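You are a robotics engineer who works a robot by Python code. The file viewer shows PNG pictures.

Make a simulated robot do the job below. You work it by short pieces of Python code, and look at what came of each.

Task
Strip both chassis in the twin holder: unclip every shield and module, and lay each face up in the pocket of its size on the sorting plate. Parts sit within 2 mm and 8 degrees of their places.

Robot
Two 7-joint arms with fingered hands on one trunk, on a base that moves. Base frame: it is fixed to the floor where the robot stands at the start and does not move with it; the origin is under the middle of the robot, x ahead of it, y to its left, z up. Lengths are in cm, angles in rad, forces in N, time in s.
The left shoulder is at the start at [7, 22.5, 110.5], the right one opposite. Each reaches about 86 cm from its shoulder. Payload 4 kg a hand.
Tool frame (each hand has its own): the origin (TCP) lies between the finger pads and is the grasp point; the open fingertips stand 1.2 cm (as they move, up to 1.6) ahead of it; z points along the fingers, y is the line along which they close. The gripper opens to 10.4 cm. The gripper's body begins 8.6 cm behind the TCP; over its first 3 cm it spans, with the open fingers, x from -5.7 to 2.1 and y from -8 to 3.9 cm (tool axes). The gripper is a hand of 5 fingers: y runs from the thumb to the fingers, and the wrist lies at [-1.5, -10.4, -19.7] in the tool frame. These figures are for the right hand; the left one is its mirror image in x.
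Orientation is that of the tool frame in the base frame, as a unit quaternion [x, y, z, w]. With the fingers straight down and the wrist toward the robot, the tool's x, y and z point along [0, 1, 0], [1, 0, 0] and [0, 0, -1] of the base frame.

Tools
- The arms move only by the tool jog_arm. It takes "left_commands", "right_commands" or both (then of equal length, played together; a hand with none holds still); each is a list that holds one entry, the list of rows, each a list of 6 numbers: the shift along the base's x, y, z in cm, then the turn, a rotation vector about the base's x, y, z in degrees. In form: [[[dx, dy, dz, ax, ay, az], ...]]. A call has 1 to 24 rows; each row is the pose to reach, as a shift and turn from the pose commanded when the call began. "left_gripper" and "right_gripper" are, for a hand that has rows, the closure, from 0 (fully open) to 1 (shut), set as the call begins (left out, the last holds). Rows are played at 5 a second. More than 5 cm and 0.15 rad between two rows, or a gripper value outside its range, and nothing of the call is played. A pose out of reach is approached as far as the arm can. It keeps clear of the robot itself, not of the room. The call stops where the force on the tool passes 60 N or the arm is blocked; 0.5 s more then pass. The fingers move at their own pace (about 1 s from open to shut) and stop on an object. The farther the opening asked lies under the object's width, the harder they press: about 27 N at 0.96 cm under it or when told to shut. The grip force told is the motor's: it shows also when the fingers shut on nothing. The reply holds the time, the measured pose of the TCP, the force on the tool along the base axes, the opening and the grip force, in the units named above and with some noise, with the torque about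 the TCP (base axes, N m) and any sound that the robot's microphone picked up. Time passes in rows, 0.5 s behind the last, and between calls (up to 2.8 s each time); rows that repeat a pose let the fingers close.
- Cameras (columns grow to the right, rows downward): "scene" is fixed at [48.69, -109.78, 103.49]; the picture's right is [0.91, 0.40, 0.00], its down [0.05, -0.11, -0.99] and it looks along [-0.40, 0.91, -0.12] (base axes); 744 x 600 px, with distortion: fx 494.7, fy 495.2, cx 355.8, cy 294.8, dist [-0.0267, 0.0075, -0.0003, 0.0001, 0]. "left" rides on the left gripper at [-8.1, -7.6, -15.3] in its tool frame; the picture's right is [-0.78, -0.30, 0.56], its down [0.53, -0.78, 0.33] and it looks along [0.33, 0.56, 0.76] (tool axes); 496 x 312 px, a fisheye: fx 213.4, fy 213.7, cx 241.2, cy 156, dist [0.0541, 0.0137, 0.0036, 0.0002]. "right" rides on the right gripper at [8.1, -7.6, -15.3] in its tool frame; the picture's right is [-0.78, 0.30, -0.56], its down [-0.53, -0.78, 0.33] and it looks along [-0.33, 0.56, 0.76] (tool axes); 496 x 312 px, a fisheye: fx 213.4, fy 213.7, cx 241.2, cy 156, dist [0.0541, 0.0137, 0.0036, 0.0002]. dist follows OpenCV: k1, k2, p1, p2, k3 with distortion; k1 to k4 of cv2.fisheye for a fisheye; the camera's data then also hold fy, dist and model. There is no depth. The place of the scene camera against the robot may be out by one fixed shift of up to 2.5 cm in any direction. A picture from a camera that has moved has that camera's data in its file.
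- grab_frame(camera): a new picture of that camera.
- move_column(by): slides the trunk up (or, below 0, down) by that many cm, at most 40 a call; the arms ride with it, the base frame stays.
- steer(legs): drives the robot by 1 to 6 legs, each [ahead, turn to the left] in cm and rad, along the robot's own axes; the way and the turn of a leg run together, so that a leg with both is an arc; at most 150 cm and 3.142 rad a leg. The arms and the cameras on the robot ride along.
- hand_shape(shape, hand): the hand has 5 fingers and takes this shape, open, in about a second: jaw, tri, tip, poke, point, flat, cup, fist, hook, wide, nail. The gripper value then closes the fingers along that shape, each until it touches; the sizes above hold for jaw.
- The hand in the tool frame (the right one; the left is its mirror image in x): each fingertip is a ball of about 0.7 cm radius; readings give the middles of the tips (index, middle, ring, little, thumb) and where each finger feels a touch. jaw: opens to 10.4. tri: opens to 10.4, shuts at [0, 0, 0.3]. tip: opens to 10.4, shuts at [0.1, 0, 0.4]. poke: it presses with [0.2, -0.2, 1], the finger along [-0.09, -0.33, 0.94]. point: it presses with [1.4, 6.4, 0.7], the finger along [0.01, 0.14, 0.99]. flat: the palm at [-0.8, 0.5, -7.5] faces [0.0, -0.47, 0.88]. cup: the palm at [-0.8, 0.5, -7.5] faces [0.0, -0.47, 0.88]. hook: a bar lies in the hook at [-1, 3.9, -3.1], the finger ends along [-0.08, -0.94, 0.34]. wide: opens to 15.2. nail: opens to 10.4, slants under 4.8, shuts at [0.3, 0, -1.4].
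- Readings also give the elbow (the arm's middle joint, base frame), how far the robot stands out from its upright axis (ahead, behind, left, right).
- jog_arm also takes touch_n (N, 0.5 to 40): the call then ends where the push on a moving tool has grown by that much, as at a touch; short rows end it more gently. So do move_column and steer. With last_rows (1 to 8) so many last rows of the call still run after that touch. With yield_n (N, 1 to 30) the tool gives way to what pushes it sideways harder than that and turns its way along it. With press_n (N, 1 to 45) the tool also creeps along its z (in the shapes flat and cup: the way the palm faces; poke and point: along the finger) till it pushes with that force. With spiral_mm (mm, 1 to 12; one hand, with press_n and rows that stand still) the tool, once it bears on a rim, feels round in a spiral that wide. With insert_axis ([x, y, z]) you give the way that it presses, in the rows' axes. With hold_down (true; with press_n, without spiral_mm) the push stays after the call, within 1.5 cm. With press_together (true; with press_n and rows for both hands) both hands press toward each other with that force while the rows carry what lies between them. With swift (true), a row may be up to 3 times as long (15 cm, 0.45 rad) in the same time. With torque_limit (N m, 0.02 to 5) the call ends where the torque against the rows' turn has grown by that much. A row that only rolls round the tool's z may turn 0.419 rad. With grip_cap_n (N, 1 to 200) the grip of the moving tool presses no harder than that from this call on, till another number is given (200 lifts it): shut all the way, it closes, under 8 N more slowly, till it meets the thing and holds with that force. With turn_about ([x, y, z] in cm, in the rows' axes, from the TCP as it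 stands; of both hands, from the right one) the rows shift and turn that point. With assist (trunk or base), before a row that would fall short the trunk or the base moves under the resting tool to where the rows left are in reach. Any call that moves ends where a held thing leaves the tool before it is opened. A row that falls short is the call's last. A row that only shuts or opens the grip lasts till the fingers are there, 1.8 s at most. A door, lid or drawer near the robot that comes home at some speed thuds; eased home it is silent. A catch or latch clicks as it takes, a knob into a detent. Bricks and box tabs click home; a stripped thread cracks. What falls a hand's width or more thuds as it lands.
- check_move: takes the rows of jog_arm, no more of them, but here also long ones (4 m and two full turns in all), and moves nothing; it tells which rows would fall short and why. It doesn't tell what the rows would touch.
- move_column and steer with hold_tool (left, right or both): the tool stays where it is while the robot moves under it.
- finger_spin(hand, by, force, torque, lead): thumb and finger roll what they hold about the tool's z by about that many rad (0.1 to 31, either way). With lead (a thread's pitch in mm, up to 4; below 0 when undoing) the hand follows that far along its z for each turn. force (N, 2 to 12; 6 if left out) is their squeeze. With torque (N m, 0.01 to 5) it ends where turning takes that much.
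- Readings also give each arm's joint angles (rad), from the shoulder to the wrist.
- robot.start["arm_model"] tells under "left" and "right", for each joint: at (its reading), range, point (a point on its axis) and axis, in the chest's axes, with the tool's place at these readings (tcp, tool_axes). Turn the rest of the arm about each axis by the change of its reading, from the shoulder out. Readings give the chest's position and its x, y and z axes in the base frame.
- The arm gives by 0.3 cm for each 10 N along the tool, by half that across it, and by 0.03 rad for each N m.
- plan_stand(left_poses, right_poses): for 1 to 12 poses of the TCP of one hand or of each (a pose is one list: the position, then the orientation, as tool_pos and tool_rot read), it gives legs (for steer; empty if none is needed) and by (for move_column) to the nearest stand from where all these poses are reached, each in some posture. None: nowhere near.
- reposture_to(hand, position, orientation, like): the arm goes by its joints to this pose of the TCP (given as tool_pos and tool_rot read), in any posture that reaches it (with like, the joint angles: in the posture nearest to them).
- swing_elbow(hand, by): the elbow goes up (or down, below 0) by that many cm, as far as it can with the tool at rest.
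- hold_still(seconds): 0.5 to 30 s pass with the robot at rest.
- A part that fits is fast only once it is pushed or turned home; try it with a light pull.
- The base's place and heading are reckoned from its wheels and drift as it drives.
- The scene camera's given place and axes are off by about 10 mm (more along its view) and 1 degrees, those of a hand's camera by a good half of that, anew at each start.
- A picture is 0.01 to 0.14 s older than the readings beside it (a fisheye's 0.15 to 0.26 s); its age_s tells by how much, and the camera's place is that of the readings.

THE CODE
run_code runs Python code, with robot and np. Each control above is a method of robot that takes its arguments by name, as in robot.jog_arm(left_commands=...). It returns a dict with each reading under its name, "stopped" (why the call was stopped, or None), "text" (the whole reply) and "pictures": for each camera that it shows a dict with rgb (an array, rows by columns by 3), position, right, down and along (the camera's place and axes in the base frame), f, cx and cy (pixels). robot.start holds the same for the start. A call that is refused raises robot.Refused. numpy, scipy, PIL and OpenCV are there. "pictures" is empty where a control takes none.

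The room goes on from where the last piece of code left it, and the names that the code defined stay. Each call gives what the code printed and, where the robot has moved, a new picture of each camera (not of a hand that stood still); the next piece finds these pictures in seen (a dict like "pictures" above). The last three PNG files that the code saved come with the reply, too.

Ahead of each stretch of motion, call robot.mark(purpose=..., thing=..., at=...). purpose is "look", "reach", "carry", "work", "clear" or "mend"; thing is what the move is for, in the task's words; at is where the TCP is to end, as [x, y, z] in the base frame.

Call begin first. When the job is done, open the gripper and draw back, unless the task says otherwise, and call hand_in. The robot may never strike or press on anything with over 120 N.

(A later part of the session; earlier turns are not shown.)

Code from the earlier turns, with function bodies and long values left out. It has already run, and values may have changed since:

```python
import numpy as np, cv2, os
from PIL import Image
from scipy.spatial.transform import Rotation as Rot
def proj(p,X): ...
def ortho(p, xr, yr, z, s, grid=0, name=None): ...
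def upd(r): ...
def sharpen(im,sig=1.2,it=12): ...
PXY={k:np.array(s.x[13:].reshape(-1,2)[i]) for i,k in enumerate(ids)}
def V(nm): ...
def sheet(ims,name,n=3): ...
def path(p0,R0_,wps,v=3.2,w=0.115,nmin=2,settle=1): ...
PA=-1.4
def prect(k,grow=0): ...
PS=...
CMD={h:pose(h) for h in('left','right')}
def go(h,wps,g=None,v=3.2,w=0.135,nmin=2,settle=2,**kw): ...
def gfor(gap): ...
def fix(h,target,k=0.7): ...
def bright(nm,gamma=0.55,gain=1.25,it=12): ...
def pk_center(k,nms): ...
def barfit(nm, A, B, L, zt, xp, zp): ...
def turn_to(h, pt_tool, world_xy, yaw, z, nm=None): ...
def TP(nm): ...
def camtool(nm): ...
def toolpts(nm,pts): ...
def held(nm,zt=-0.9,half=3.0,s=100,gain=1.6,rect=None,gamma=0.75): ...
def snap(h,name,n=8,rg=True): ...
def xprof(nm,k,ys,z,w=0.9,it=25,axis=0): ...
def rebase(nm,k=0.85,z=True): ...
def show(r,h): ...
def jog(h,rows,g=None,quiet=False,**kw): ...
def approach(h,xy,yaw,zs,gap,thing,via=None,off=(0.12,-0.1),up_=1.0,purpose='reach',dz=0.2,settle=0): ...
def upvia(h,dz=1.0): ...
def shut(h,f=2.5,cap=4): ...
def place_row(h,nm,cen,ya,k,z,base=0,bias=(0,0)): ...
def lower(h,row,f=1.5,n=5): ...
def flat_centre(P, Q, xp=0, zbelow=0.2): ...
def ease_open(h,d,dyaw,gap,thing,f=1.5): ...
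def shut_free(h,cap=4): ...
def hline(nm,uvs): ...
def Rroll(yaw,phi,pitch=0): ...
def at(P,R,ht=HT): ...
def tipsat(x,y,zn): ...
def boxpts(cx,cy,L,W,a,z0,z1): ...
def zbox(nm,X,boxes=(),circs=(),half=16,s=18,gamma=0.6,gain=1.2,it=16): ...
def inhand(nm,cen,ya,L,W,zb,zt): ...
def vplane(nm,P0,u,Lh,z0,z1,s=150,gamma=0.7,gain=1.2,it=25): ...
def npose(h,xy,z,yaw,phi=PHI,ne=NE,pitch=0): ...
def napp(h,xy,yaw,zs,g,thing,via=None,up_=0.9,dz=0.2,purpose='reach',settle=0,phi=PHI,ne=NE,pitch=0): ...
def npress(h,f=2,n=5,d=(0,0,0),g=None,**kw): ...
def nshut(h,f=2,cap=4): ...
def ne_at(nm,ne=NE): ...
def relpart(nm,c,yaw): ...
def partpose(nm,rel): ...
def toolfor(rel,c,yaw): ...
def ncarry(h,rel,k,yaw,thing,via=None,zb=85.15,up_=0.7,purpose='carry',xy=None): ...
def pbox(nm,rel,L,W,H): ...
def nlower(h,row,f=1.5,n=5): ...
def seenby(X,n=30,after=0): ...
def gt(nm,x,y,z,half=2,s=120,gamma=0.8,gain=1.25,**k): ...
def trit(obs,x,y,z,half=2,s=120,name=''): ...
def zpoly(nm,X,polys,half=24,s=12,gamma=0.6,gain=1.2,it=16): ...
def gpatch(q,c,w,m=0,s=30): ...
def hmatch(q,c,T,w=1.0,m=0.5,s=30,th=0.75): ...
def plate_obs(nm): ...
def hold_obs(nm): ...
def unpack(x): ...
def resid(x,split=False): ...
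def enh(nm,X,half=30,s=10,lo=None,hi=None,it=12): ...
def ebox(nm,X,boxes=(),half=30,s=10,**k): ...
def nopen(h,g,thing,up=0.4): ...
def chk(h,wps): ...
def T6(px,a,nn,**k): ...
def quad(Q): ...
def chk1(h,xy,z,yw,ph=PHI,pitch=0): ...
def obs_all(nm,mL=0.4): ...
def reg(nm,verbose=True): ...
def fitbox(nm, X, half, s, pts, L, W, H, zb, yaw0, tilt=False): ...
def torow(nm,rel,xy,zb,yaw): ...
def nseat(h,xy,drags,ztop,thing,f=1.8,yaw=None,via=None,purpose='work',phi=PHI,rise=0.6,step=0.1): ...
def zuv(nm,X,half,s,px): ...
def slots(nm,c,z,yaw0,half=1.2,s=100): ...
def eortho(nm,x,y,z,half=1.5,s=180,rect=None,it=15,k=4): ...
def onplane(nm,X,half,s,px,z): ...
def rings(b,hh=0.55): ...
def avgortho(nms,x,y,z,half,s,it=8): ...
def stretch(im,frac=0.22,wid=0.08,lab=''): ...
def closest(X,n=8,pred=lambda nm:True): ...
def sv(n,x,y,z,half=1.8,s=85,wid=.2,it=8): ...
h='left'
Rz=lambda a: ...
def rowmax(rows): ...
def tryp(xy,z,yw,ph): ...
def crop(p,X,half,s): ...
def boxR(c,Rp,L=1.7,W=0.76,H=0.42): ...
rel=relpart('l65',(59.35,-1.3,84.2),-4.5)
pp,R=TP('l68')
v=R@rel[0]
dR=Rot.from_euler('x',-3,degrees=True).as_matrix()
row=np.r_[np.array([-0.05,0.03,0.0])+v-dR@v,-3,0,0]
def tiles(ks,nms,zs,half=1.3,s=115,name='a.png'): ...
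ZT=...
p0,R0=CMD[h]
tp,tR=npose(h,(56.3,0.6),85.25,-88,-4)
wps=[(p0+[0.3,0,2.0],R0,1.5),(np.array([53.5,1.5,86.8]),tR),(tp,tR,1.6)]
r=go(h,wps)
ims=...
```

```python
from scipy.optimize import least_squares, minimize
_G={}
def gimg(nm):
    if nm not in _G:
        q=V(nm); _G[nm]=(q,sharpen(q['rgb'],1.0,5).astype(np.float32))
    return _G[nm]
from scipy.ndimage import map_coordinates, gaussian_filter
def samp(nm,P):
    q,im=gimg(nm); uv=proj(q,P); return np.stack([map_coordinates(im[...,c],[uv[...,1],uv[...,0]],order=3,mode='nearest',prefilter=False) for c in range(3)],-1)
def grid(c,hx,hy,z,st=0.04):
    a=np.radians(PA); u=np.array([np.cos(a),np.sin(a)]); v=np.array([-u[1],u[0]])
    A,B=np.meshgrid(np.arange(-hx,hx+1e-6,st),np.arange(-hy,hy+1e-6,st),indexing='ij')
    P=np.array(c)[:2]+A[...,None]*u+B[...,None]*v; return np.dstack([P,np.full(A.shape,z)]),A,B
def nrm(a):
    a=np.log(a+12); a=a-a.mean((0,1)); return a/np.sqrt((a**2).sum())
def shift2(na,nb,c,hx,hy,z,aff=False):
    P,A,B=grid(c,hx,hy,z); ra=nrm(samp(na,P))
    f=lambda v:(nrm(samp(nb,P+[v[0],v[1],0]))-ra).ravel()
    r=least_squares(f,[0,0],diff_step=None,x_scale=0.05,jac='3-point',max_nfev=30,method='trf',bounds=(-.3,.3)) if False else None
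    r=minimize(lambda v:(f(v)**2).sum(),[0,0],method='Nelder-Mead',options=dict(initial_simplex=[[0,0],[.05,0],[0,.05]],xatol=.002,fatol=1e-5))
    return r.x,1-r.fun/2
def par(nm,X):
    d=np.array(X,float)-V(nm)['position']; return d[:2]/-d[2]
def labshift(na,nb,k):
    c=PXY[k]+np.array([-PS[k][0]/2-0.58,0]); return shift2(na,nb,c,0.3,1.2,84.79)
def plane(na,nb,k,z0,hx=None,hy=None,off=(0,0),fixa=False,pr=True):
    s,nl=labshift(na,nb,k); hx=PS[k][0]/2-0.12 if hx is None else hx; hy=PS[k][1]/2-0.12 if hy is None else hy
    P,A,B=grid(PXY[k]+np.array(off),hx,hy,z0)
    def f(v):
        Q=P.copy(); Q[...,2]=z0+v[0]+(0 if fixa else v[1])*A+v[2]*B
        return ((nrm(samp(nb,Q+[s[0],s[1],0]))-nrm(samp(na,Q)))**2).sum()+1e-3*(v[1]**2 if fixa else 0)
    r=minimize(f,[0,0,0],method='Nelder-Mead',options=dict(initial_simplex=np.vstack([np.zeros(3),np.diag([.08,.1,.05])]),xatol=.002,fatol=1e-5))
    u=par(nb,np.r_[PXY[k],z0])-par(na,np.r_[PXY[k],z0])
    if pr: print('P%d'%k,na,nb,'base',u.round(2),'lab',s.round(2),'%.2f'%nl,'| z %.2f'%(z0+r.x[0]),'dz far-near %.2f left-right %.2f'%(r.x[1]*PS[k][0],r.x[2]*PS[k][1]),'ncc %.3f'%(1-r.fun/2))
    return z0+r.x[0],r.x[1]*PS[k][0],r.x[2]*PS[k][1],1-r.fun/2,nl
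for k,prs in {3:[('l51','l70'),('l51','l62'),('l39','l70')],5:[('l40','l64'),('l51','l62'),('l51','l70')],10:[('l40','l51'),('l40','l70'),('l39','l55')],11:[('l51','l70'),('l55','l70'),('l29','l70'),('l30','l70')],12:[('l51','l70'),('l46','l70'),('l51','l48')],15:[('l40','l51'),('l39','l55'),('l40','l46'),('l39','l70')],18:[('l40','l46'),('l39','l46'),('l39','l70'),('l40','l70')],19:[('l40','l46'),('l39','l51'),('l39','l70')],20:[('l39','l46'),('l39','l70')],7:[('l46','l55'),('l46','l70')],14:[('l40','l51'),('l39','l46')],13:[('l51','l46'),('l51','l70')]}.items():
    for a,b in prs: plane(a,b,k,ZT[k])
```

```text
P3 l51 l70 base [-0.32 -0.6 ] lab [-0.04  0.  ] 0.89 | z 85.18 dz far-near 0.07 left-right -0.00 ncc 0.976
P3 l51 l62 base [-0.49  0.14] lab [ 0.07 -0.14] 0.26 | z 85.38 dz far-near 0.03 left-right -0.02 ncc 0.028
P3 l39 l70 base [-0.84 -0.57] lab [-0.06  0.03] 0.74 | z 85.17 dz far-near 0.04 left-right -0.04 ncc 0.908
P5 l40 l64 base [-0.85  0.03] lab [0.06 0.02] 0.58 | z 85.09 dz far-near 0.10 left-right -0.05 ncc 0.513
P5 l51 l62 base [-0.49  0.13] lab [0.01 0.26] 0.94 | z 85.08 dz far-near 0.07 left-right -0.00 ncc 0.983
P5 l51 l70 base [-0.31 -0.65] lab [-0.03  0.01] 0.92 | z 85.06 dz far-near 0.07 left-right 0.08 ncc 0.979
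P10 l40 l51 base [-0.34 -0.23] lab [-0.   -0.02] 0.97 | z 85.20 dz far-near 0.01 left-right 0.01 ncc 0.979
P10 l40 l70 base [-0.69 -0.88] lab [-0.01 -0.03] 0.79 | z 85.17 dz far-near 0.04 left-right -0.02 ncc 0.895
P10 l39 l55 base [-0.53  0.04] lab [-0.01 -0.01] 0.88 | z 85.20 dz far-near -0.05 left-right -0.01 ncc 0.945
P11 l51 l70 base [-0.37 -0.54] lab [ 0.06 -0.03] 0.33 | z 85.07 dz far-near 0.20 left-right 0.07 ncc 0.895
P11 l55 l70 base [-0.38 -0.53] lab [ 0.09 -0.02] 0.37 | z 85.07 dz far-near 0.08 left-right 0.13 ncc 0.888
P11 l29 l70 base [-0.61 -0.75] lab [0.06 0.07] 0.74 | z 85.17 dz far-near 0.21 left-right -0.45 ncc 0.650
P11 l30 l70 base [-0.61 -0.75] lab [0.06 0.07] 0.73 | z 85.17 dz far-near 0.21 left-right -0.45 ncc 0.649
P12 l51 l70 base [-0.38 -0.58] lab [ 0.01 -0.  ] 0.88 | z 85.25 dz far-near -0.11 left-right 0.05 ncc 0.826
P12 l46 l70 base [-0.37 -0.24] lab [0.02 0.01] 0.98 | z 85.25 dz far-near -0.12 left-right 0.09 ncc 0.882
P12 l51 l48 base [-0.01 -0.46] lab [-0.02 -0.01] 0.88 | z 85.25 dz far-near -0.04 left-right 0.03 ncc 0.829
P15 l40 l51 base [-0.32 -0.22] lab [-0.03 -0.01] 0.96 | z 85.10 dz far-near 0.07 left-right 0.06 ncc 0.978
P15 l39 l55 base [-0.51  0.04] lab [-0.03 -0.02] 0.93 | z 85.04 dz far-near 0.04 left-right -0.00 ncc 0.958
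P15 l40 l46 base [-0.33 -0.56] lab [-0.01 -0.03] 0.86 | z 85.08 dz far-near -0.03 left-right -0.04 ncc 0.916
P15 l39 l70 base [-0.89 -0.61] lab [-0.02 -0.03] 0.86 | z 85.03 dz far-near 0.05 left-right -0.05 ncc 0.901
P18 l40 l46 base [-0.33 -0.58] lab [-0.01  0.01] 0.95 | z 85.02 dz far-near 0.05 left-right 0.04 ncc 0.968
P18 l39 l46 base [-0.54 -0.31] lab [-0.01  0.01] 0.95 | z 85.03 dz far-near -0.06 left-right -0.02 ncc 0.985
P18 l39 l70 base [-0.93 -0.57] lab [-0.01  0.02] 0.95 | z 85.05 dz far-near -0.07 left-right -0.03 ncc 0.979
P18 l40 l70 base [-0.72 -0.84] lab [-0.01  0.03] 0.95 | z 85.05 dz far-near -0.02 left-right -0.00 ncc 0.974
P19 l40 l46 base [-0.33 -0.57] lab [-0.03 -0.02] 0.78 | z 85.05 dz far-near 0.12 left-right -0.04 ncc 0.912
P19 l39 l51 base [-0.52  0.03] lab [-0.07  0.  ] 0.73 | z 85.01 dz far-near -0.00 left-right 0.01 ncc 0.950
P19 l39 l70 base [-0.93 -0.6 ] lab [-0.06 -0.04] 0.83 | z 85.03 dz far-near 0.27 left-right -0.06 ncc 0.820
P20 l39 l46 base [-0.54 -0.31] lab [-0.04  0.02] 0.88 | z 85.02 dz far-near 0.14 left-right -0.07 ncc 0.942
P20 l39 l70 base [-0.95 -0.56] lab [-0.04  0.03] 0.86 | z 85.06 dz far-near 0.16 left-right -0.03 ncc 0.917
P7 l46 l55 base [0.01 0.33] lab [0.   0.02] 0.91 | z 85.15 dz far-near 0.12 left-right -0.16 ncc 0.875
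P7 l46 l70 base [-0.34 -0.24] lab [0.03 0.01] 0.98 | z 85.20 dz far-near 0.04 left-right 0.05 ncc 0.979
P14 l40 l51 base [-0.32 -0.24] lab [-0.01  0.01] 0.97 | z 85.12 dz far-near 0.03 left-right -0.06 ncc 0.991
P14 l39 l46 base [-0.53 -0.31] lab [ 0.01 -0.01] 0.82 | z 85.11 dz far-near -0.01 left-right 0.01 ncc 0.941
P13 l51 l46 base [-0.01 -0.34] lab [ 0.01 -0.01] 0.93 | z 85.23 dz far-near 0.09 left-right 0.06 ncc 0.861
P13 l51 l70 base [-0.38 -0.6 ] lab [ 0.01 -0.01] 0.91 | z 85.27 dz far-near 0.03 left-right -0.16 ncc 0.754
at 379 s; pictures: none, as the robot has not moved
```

```python
def strip(nm,k,z,hx,hy,s=220,it=15):
    q=V(nm); g=dict(q); g['rgb']=sharpen(q['rgb'],1.0,it).astype(np.float32)/255
    P,A,B=grid(PXY[k],hx,hy,z,1/s); uv=proj(q,P[::-1,::-1]).astype(np.float32)
    im=cv2.remap(g['rgb'],uv[...,0],uv[...,1],cv2.INTER_CUBIC); im=im/np.percentile(im,95)
    im=(np.clip(im,0,1)**0.7*245).astype(np.uint8); H,W=im.shape[:2]
    for sx in(-1,1):
        r_=int(H/2+sx*PS[k][0]/2*s); c_=int(W/2+sx*PS[k][1]/2*s)
        for c0 in range(0,W,40): cv2.line(im,(c0,r_),(c0+6,r_),(0,255,0),1)
        for r0 in range(0,H,40): cv2.line(im,(c_,r0),(c_,r0+6),(0,255,0),1)
    cv2.putText(im,nm,(5,15),0,.5,(255,0,0),1); return im
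c=closest([*PXY[11],85.0],60,lambda n:n[0]=='l' and int(n[1:])>=8); print([(e[1],e[0],e[2]) for e in c])
Image.fromarray(np.vstack([strip(n,11,85.0,0.85,2.5) for n in ('l70','l55','l51')])).save('a.png')
Image.fromarray(np.vstack([strip(n,11,85.0,0.85,2.5) for n in ('l30','l18','l56')])).save('b.png')
```

```text
[('l47', 14.6, 85), ('l48', 15.1, 86), ('l70', 15.3, 66), ('l46', 15.8, 80), ('l45', 16.2, 81), ('l8', 16.4, 66), ('l52', 17.3, 63), ('l53', 17.3, 63), ('l54', 17.3, 63), ('l12', 17.6, 56), ('l13', 17.6, 56), ('l51', 17.6, 64), ('l14', 17.7, 56), ('l11', 17.9, 56), ('l55', 18.0, 65), ('l67', 18.1, 56), ('l68', 18.2, 56), ('l36', 18.4, 55), ('l37', 18.4, 56), ('l38', 18.4, 55), ('l35', 18.6, 56), ('l69', 18.7, 55), ('l34', 18.9, 56), ('l39', 18.9, 57), ('l66', 18.9, 57), ('l28', 19.2, 53), ('l40', 19.2, 51), ('l26', 19.3, 53), ('l27', 19.3, 53), ('l25', 19.7, 53), ('l29', 19.7, 54), ('l30', 19.7, 54), ('l23', 25.7, 38), ('l24', 25.7, 38), ('l22', 26.2, 39), ('l58', 27.1, 29), ('l59', 27.1, 29), ('l16', 28.4, 32), ('l17', 28.4, 32), ('l10', 28.6, 31), ('l9', 28.7, 31), ('l15', 28.9, 33), ('l57', 29.1, 30), ('l56', 29.2, 31)]
at 379 s; pictures: a.png, b.png
```

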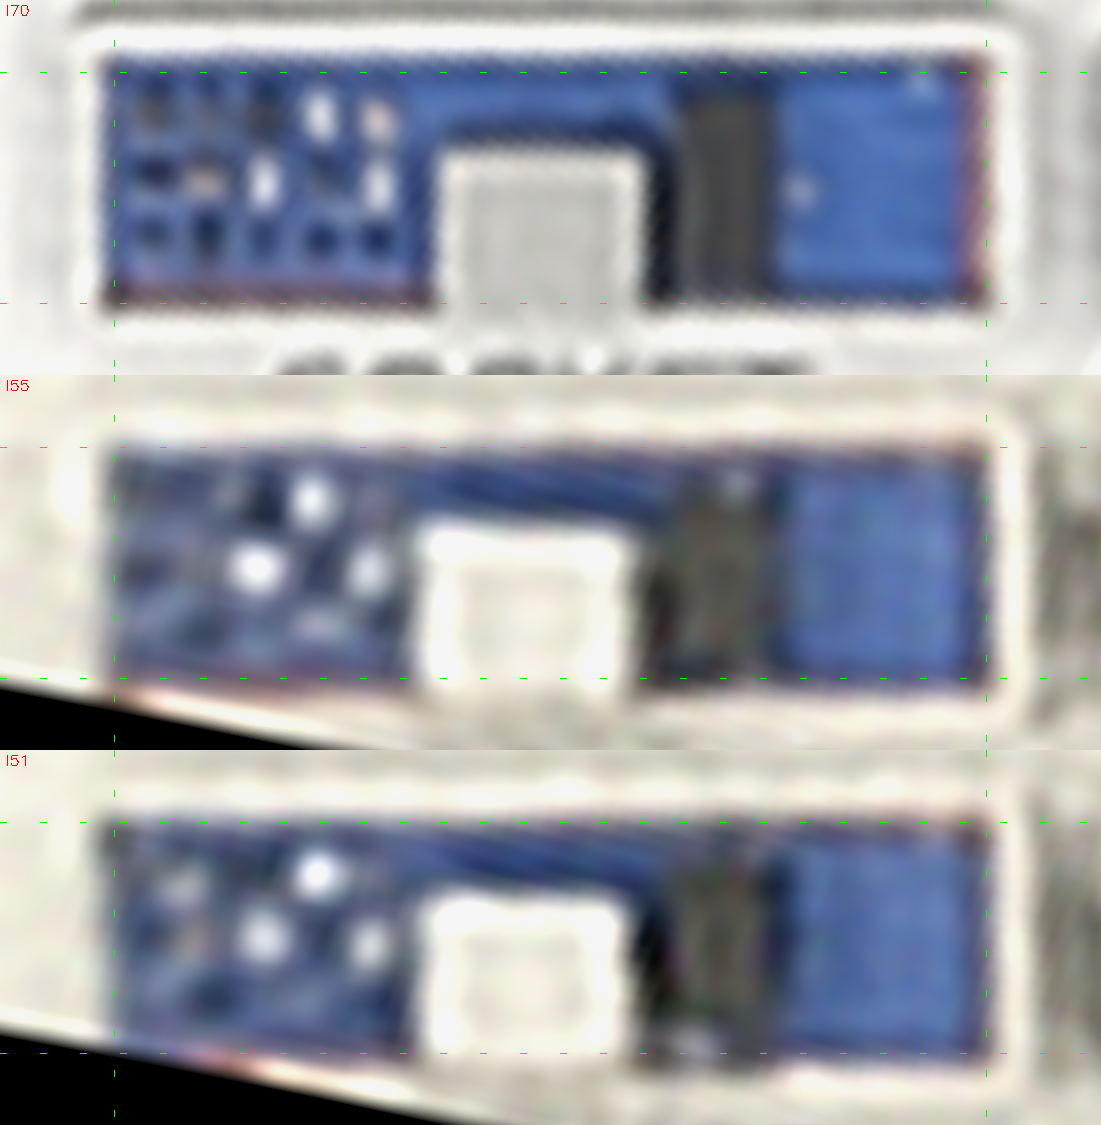

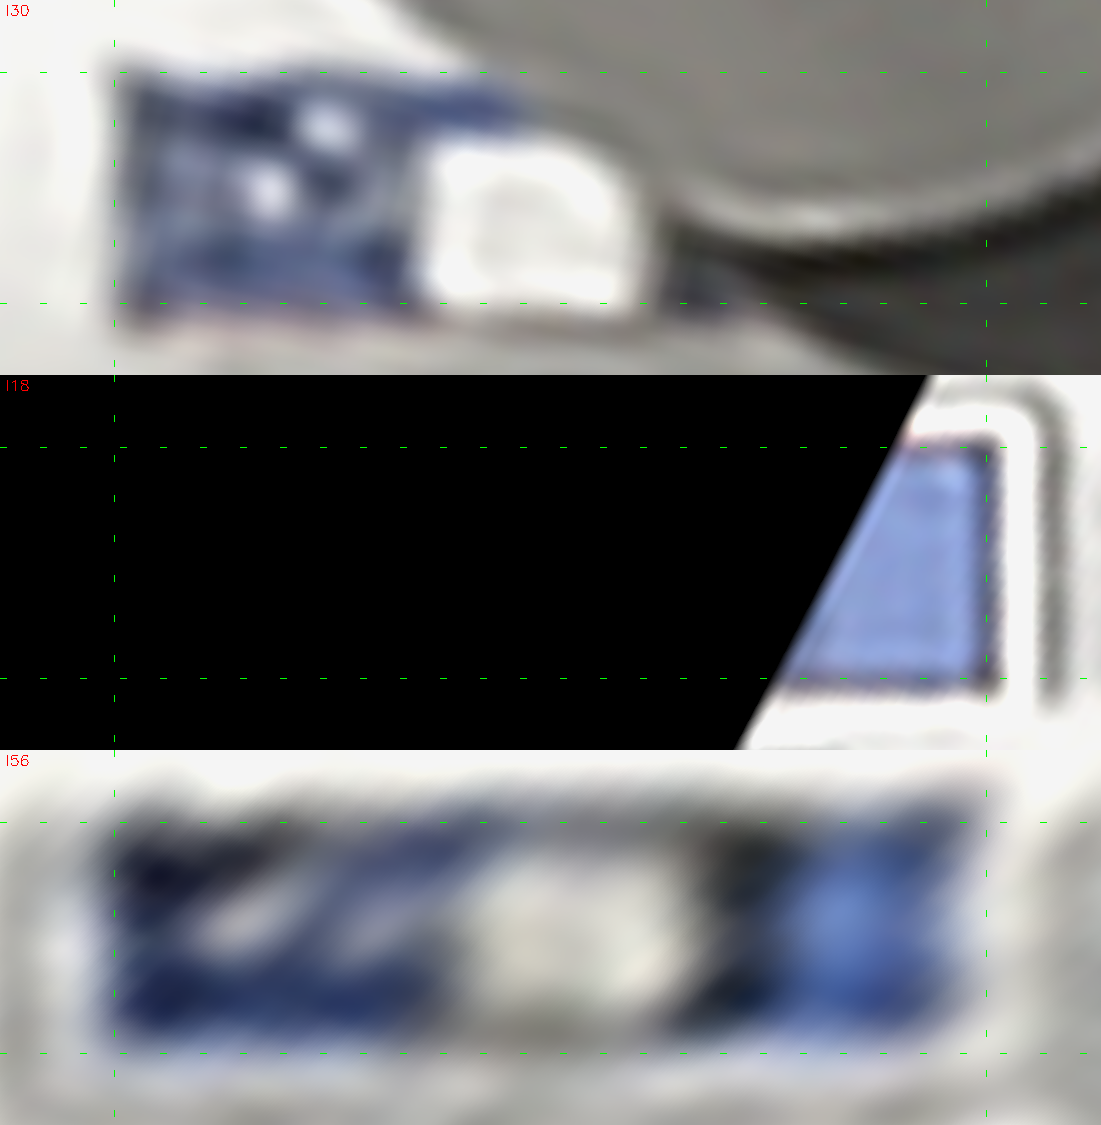

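```python
print([(e[1],e[0],e[2]) for e in closest([*PXY[5],85.0],30,lambda n:n[0]=='l' and int(n[1:])>=22)])
sheet([strip(n,5,85.0,1.35,1.35,148) for n in ('l70','l64','l65','l62','l40','l51')],'a.png',3)
sheet([strip(n,8,85.0,1.1,1.1,181) for n in ('l70','l51','l46','l39','l48','l56')],'b.png',3)
sheet([strip(n,9,85.0,1.1,1.1,181) for n in ('l70','l51','l55','l62','l66','l56')],'c.png',3)
```

```text
[('l63', 14.6, 77), ('l65', 14.6, 81), ('l64', 14.7, 80), ('l62', 16.2, 75), ('l54', 17.7, 60), ('l52', 17.8, 60), ('l53', 17.8, 60), ('l51', 18.1, 61), ('l55', 18.5, 61), ('l28', 18.7, 55), ('l26', 18.8, 55), ('l27', 18.8, 55), ('l40', 19.0, 52), ('l25', 19.2, 55), ('l29', 19.2, 56), ('l30', 19.2, 56), ('l70', 20.1, 44), ('l46', 20.2, 50), ('l45', 20.5, 51), ('l47', 20.5, 45), ('l48', 20.9, 46), ('l36', 22.0, 43), ('l37', 22.1, 43), ('l38', 22.1, 43), ('l35', 22.2, 44), ('l34', 22.5, 44), ('l39', 22.5, 45), ('l67', 29.1, 31), ('l68', 29.2, 31), ('l66', 29.8, 32)]
code252:4: RuntimeWarning: divide by zero encountered in divide
  im=cv2.remap(g['rgb'],uv[...,0],uv[...,1],cv2.INTER_CUBIC); im=im/np.percentile(im,95)
code252:4: RuntimeWarning: invalid value encountered in divide
  im=cv2.remap(g['rgb'],uv[...,0],uv[...,1],cv2.INTER_CUBIC); im=im/np.percentile(im,95)
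code252:5: RuntimeWarning: invalid value encountered in cast
  im=(np.clip(im,0,1)**0.7*245).astype(np.uint8); H,W=im.shape[:2]
at 379 s; pictures: a.png, b.png, c.png
```

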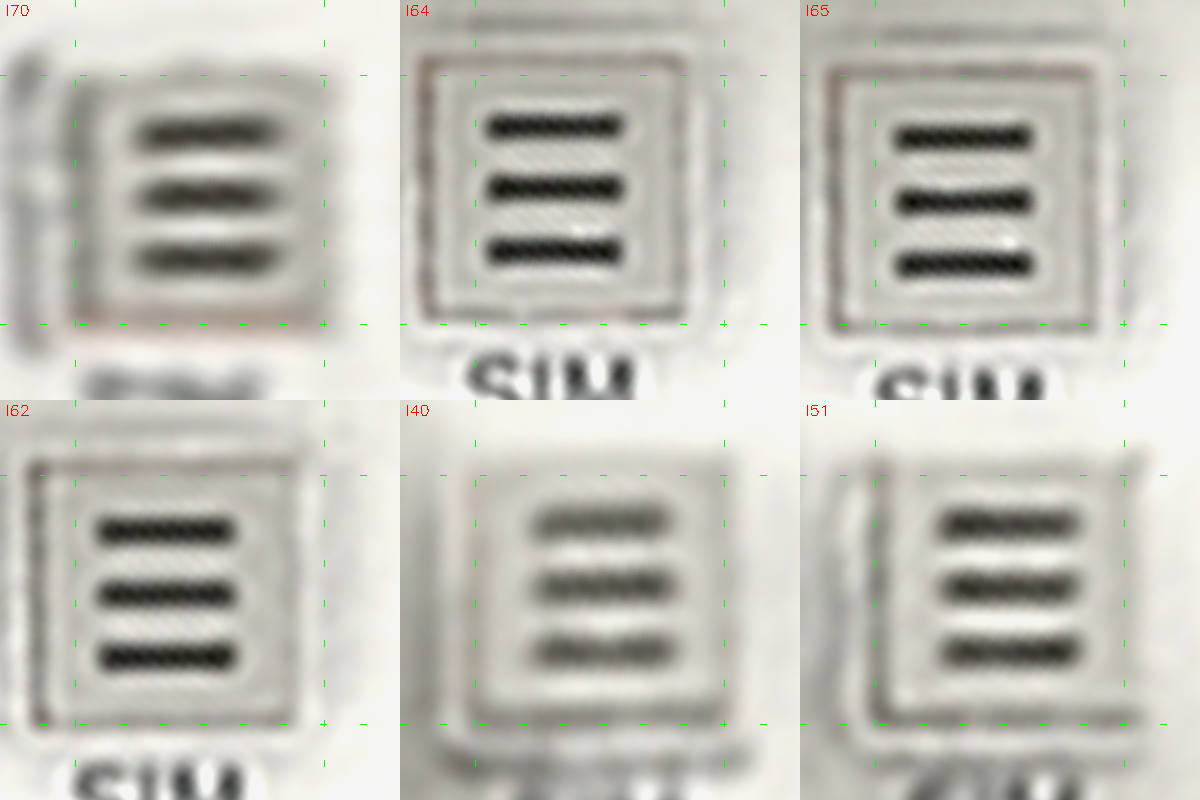

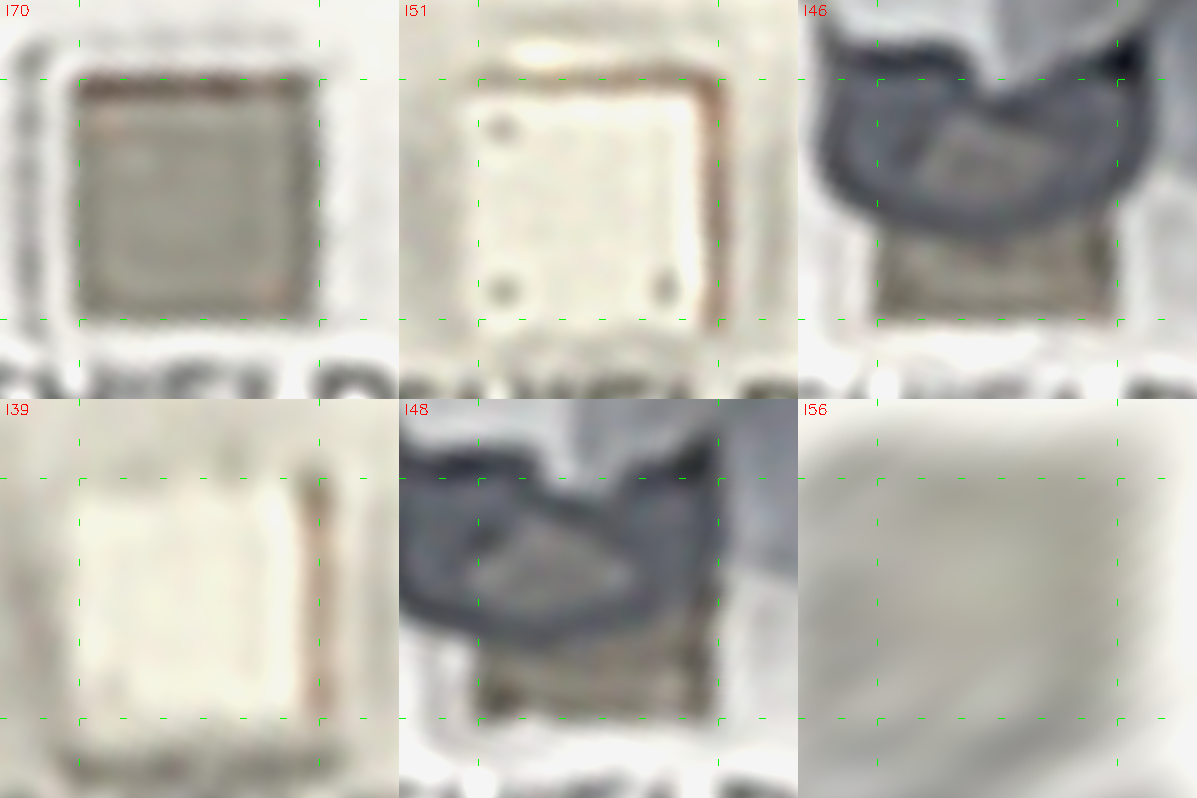

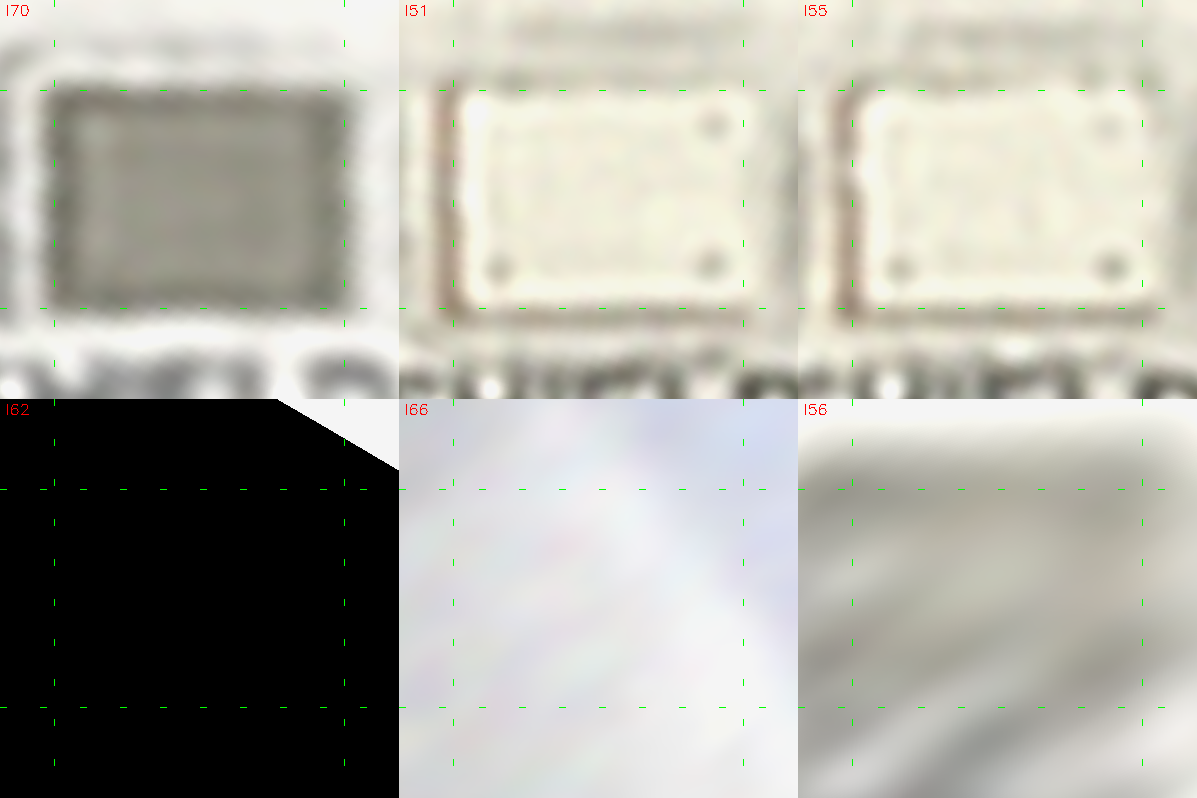

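```python
def prof(nm,k,axis,z=85.0,it=4,ext=0.6):
    q=V(nm); im=sharpen(q['rgb'],1.0,it).astype(np.float32) if it else q['rgb'].astype(np.float32)
    hx,hy=PS[k][0]/2,PS[k][1]/2
    P,A,B=grid(PXY[k],hx-0.3 if axis=='y' else hx+ext,hy+ext if axis=='y' else hy-0.3,z,0.01)
    uv=proj(q,P); v=np.stack([map_coordinates(im[...,c],[uv[...,1],uv[...,0]],order=3) for c in range(3)],-1)
    return (B[0],v.mean(0)) if axis=='y' else (A[:,0],v.mean(1))
def plot(curves,W=600,H=300,xr=(-1.4,1.4),yr=(0.4,1.5),marks=(),lab=''):
    im=np.full((H,W,3),255,np.uint8)
    for m in marks: c=int((xr[1]-m)/(xr[1]-xr[0])*W); cv2.line(im,(c,0),(c,H),(0,200,0),1)
    for (x,y),col in curves:
        pts=np.stack([(xr[1]-x)/(xr[1]-xr[0])*W,(yr[1]-y)/(yr[1]-yr[0])*H],-1); cv2.polylines(im,[(pts*16).astype(np.int32)],False,col,1,cv2.LINE_AA,4)
    cv2.putText(im,lab,(5,15),0,.5,(0,0,0),1); return im
ims=[]
for nm,k,ax in [('l70',8,'y'),('l70',9,'y'),('l70',4,'y'),('l70',2,'y'),('l46',8,'y'),('l51',8,'y'),('l39',8,'y'),('l51',9,'y')]:
    x,v=prof(nm,k,ax); m=v[np.abs(x)<0.25].mean(0); hw=PS[k][1]/2
    red=(v[:,0]/m[0]-(v[:,1]/m[1]+v[:,2]/m[2])/2)
    ims.append(plot([((x,v[:,1]/m[1]),(0,0,0)),((x,0.6+red*2),(255,0,0))],xr=(-hw-.7,hw+.7),yr=(0.5,1.9),marks=(-hw,hw),lab='%s P%d'%(nm,k)))
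sheet(ims,'a.png',2)
def redint(nm,k,ax,side):
    x,v=prof(nm,k,ax,it=0); hw=PS[k][1 if ax=='y' else 0]/2; l=(v/255.)**2.2; m=l[np.abs(x)<0.2].mean(0)
    red=l[:,0]/m[0]-l[:,1]/m[1]; w=np.abs(x-side*hw)<0.35; return round(float(red[w].sum()*0.01),4)
for nm in ('l34','l35','l37','l39','l51','l52','l54','l55'): print(nm,'P8 right',redint(nm,8,'y',-1),'left',redint(nm,8,'y',1),'P9 left',redint(nm,9,'y',1),'P8 far',redint(nm,8,'x',1))
for nm in ('l64','l65'): print(nm,[redint(nm,5,a,s) for a in 'xy' for s in(1,-1)])
```

```text
l34 P8 right 0.0402 left 0.0028 P9 left -0.5831 P8 far -0.0015
l35 P8 right 0.0414 left 0.0034 P9 left -0.5373 P8 far 0.0061
l37 P8 right 0.0279 left 0.0018 P9 left -0.5866 P8 far 0.0063
l39 P8 right 0.0389 left 0.0039 P9 left -0.5984 P8 far 0.0057
l51 P8 right 0.0278 left 0.0046 P9 left 0.0192 P8 far 0.0274
l52 P8 right 0.0322 left 0.0078 P9 left 0.0251 P8 far 0.0329
l54 P8 right 0.0217 left 0.0056 P9 left 0.0327 P8 far 0.0219
l55 P8 right 0.0364 left 0.002 P9 left 0.0229 P8 far 0.0206
l64 [0.0139, 0.0036, 0.0098, 0.0062]
l65 [0.0127, 0.0012, 0.0166, 0.0086]
at 379 s; pictures: a.png
```

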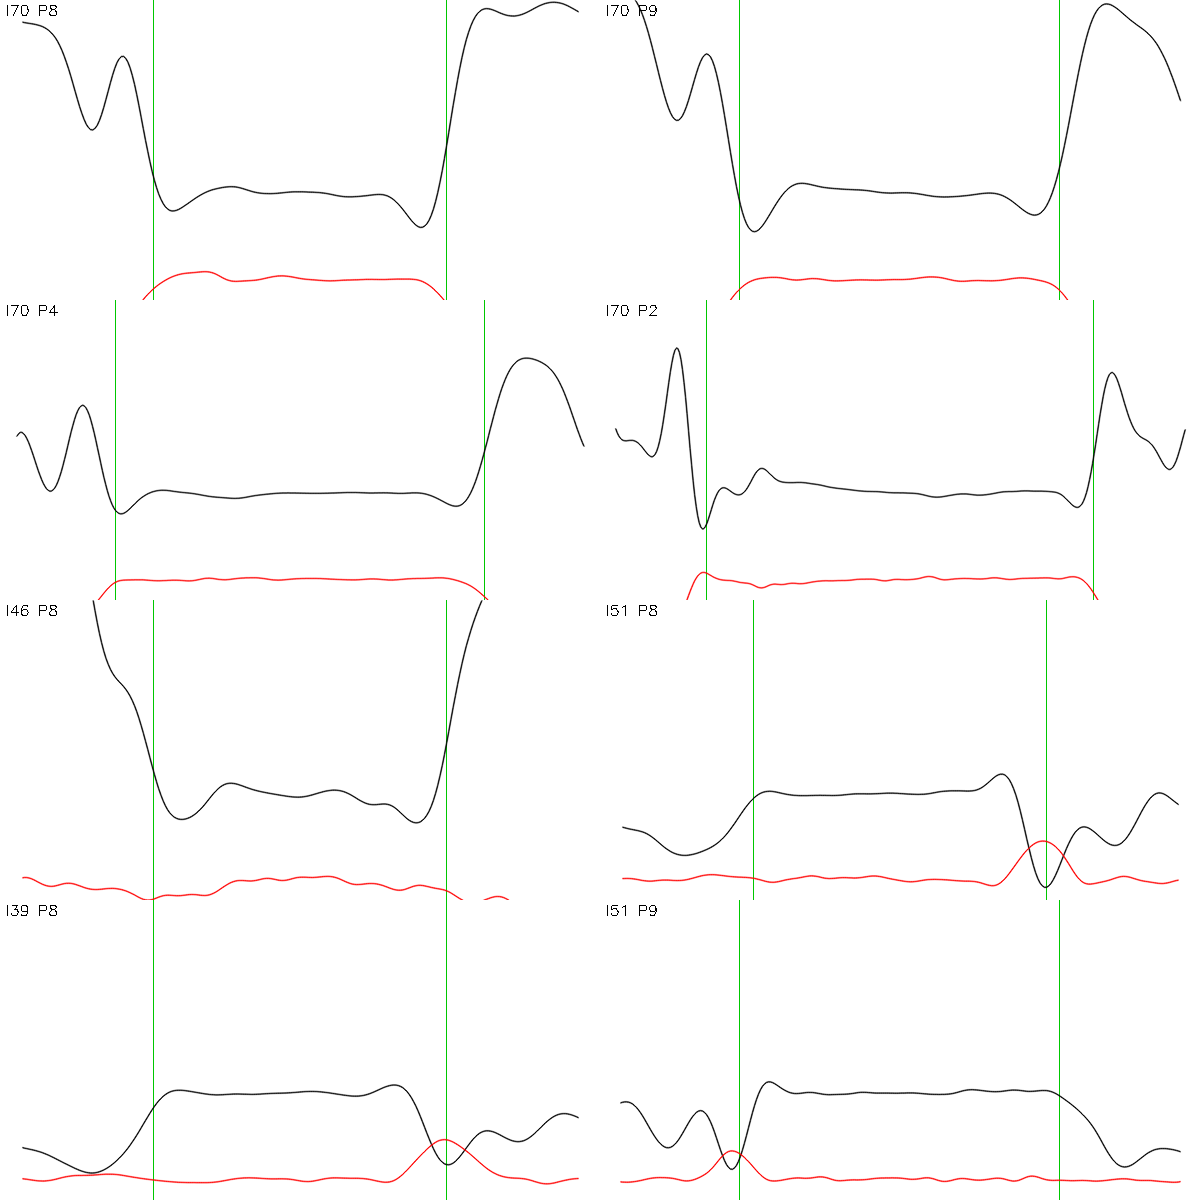

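```python
def pad(im,H,W):
    o=np.zeros((H,W,3),np.uint8); o[:min(H,im.shape[0]),:min(W,im.shape[1])]=im[:H,:W]; return o
def S(nm,k,z,s=150,m=0.45,H=300,W=400):
    hx,hy=PS[k][0]/2+m,PS[k][1]/2+m; s=min(s,(H-2)/(2*hx),(W-2)/(2*hy)); im=strip(nm,k,z,hx,hy,s); cv2.putText(im,'P%d'%k,(50,15),0,.5,(255,0,0),1); return pad(im,H,W)
sheet([S(n,k,z) for n,k,z in [('l40',18,84.95),('l46',18,84.95),('l70',18,84.95),('l51',15,84.95),('l40',15,84.95),('l70',15,84.95),('l51',14,84.95),('l46',14,84.95),('l70',14,84.95),('l46',17,84.95),('l70',17,84.95),('l70',16,84.95)]],'a.png',3)
sheet([S(n,k,z,H=400) for n,k,z in [('l62',4,84.95),('l70',4,84.95),('l51',4,84.95),('l70',2,84.95),('l70',1,84.95),('l70',3,84.95),('l70',6,84.95),('l70',7,84.95),('l51',3,84.95)]],'b.png',3)
sheet([S(n,k,84.95,200,0.4,280,1200) for n,k in [('l40',19),('l70',19),('l39',20),('l70',20)]],'c.png',1)
```

```text
at 379 s; pictures: a.png, b.png, c.png
```

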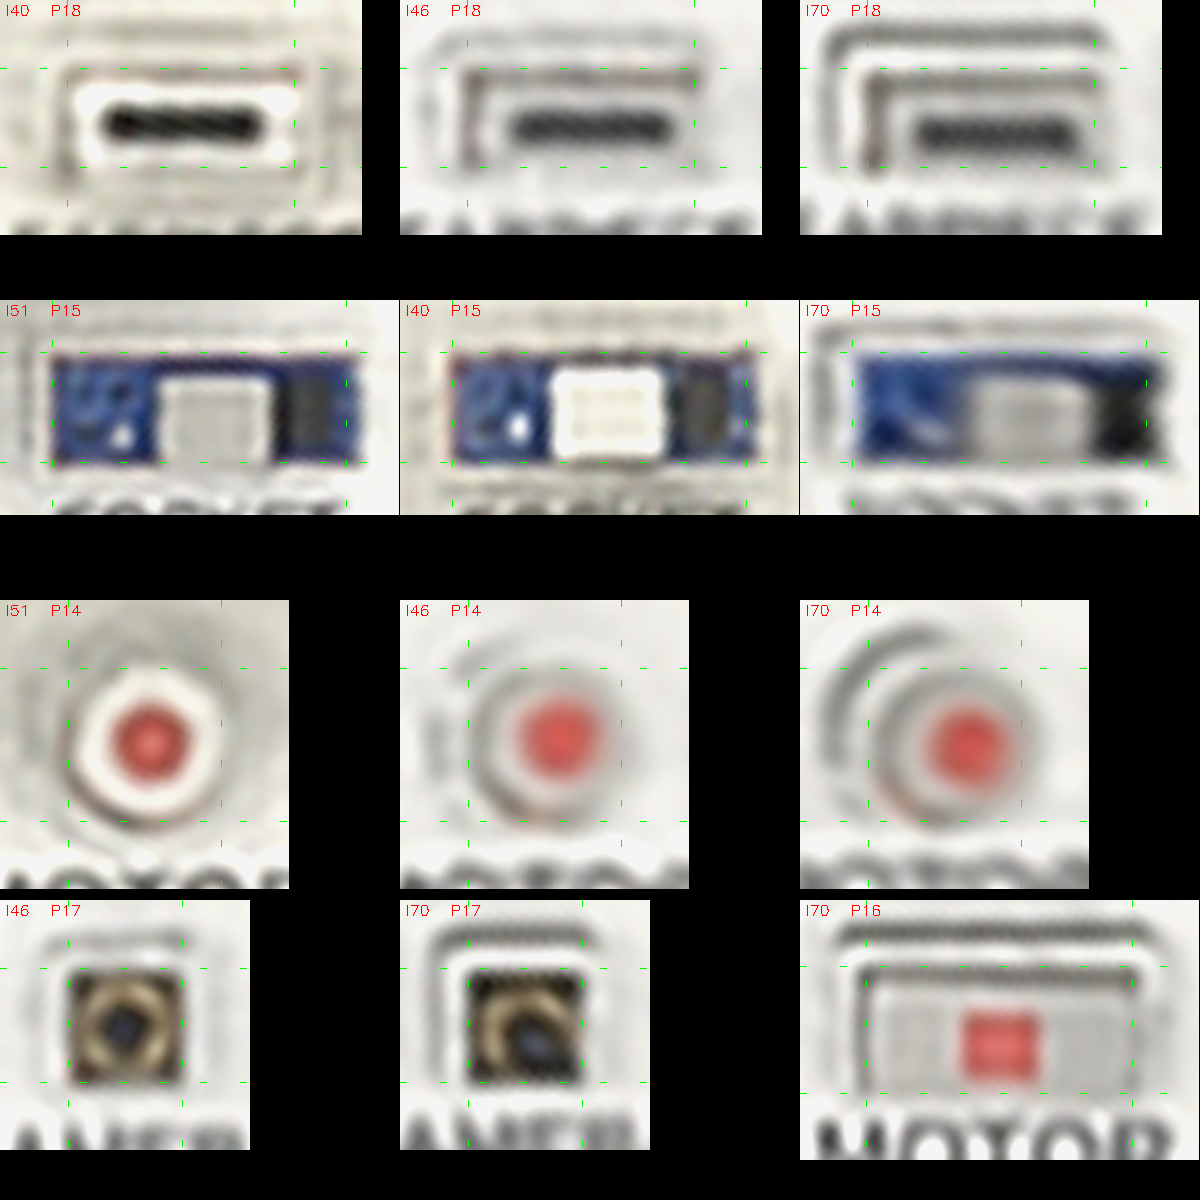

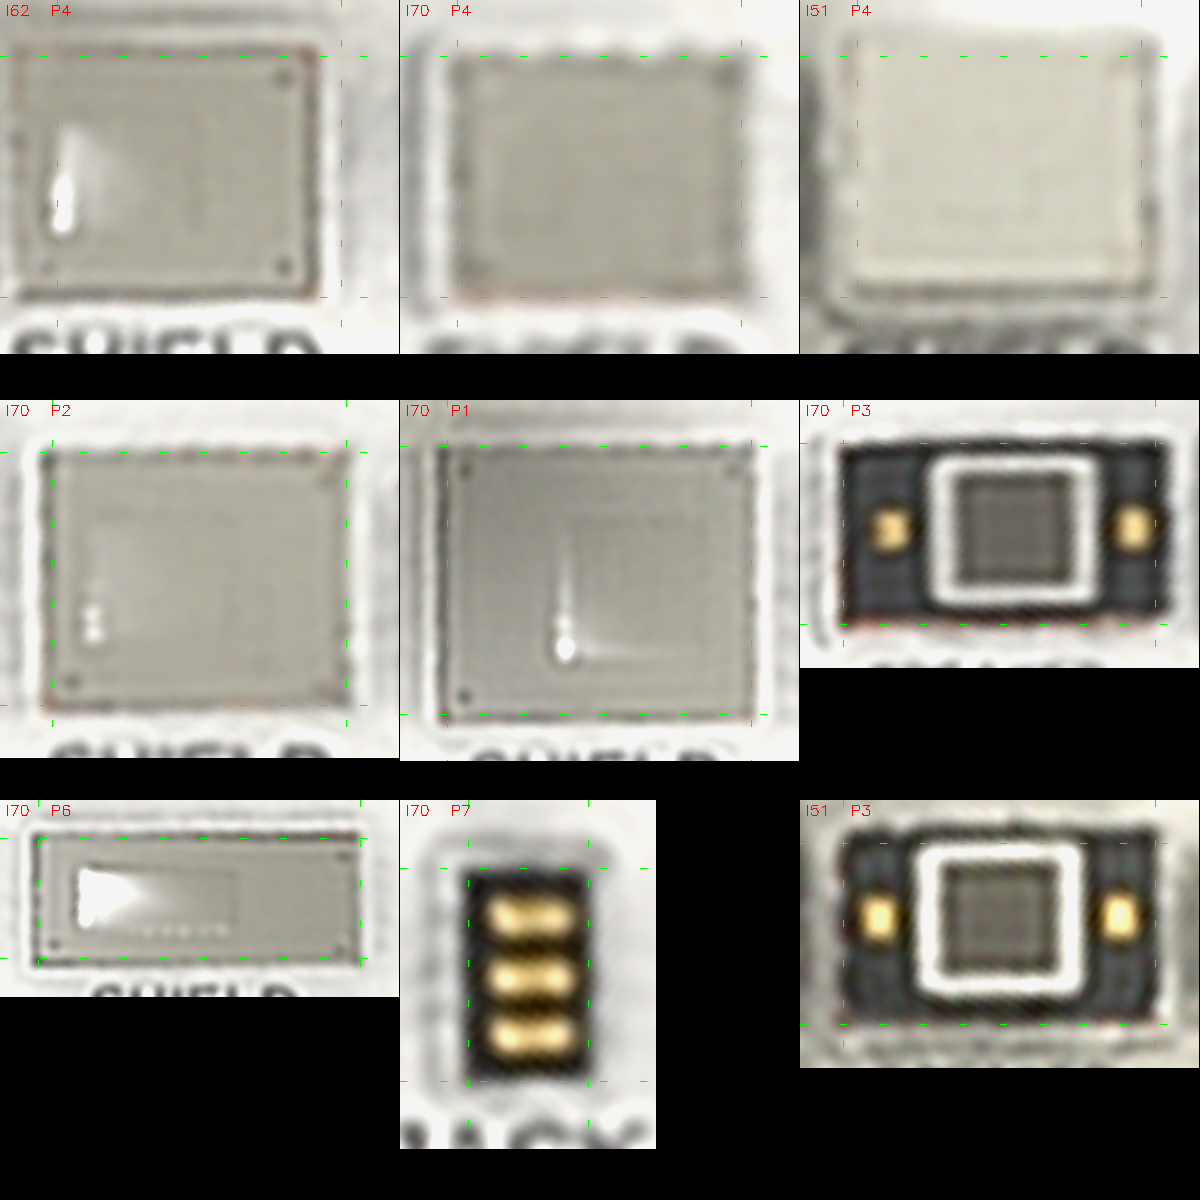

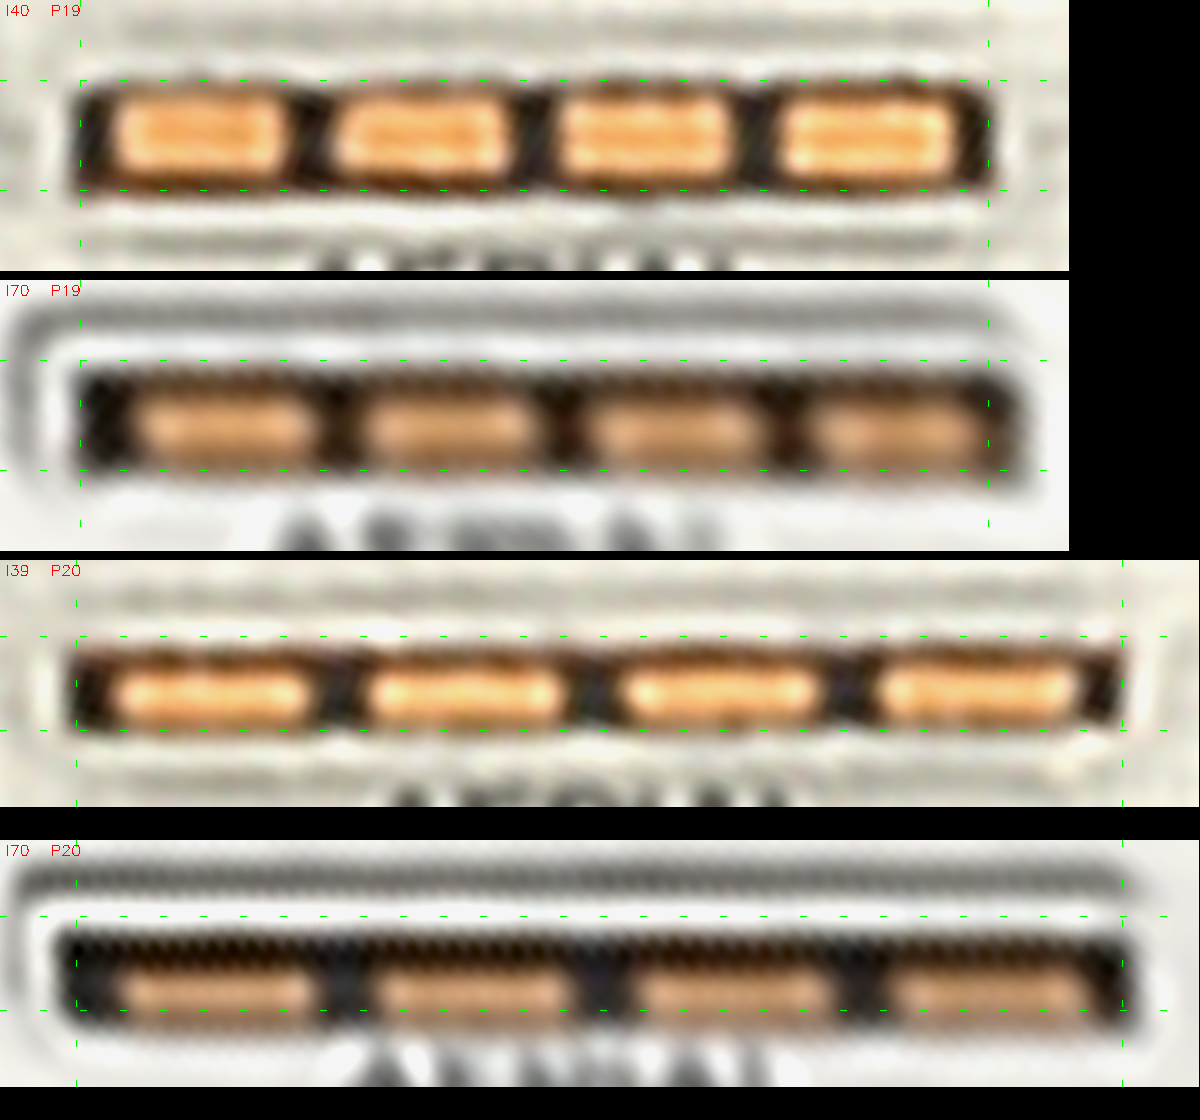

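```python
p0,R0=CMD[h]; tp=np.array([44.,24.,99.]); tR=Rroll(-35,6)
print(chk(h,[(p0+[-1.0,1.0,4.0],R0),(tp,tR)]).split(h+' fingertips')[0][:120])
robot.mark(purpose='clear',thing='sorting plate (job done)',at=[float(x) for x in tp])
jog(h,[[0,0,1.0,0,0,0],[-0.4,0.4,2.6,0,0,0],[-1.2,1.4,4.4,0,0,0]],quiet=True)
p0,R0=CMD[h]; rows=path(p0,R0,[(tp,tR)],3.2,0.13,2,1); print(rowmax(rows))
r=upd(robot.jog_arm(left_commands=[rows],right_commands=[[[0.,0,0,0,0,0]]*len(rows)],left_gripper=0.0,right_gripper=0.0)); CMD[h]=(tp,tR)
show(r,'left'); show(r,'right')
snap(h,'l71',16)
Image.fromarray(cv2.resize(bright('l71')['rgb'],None,fx=2.5,fy=2.5,interpolation=cv2.INTER_CUBIC)).save('a.png')
Image.fromarray(np.hstack([ortho(bright(n),(30,68),(-12,44),84.8,11,5) for n in ('L0','l71')])).save('b.png')
```

```text
every row is in reach

(2.96, 0.103, 11)
t 382.8  pos [43.95 24.2  99.04] F [-0.3, -0.7, -0.3] w 9.85 gf 0.0 tips [-0.05, 5.75, 0.28] [-0.12, -6.03, 0.13]
t 382.8  pos [ 40.69 -30.75  97.05] F [0.9, 0.0, 0.6] w 9.75 gf 0.0 tips [-0.02, 5.78, 0.22] [-0.03, -5.88, 0.09]
reg l71 plate 17 holder 0 med px 0.32
l71 true [43.99 24.03 98.86] yaw -35.2 zax [-0.062 -0.083] true-cmd [-0.01  0.03 -0.14] reg
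at 390 s; pictures: scene, right, left, a.png, b.png
```

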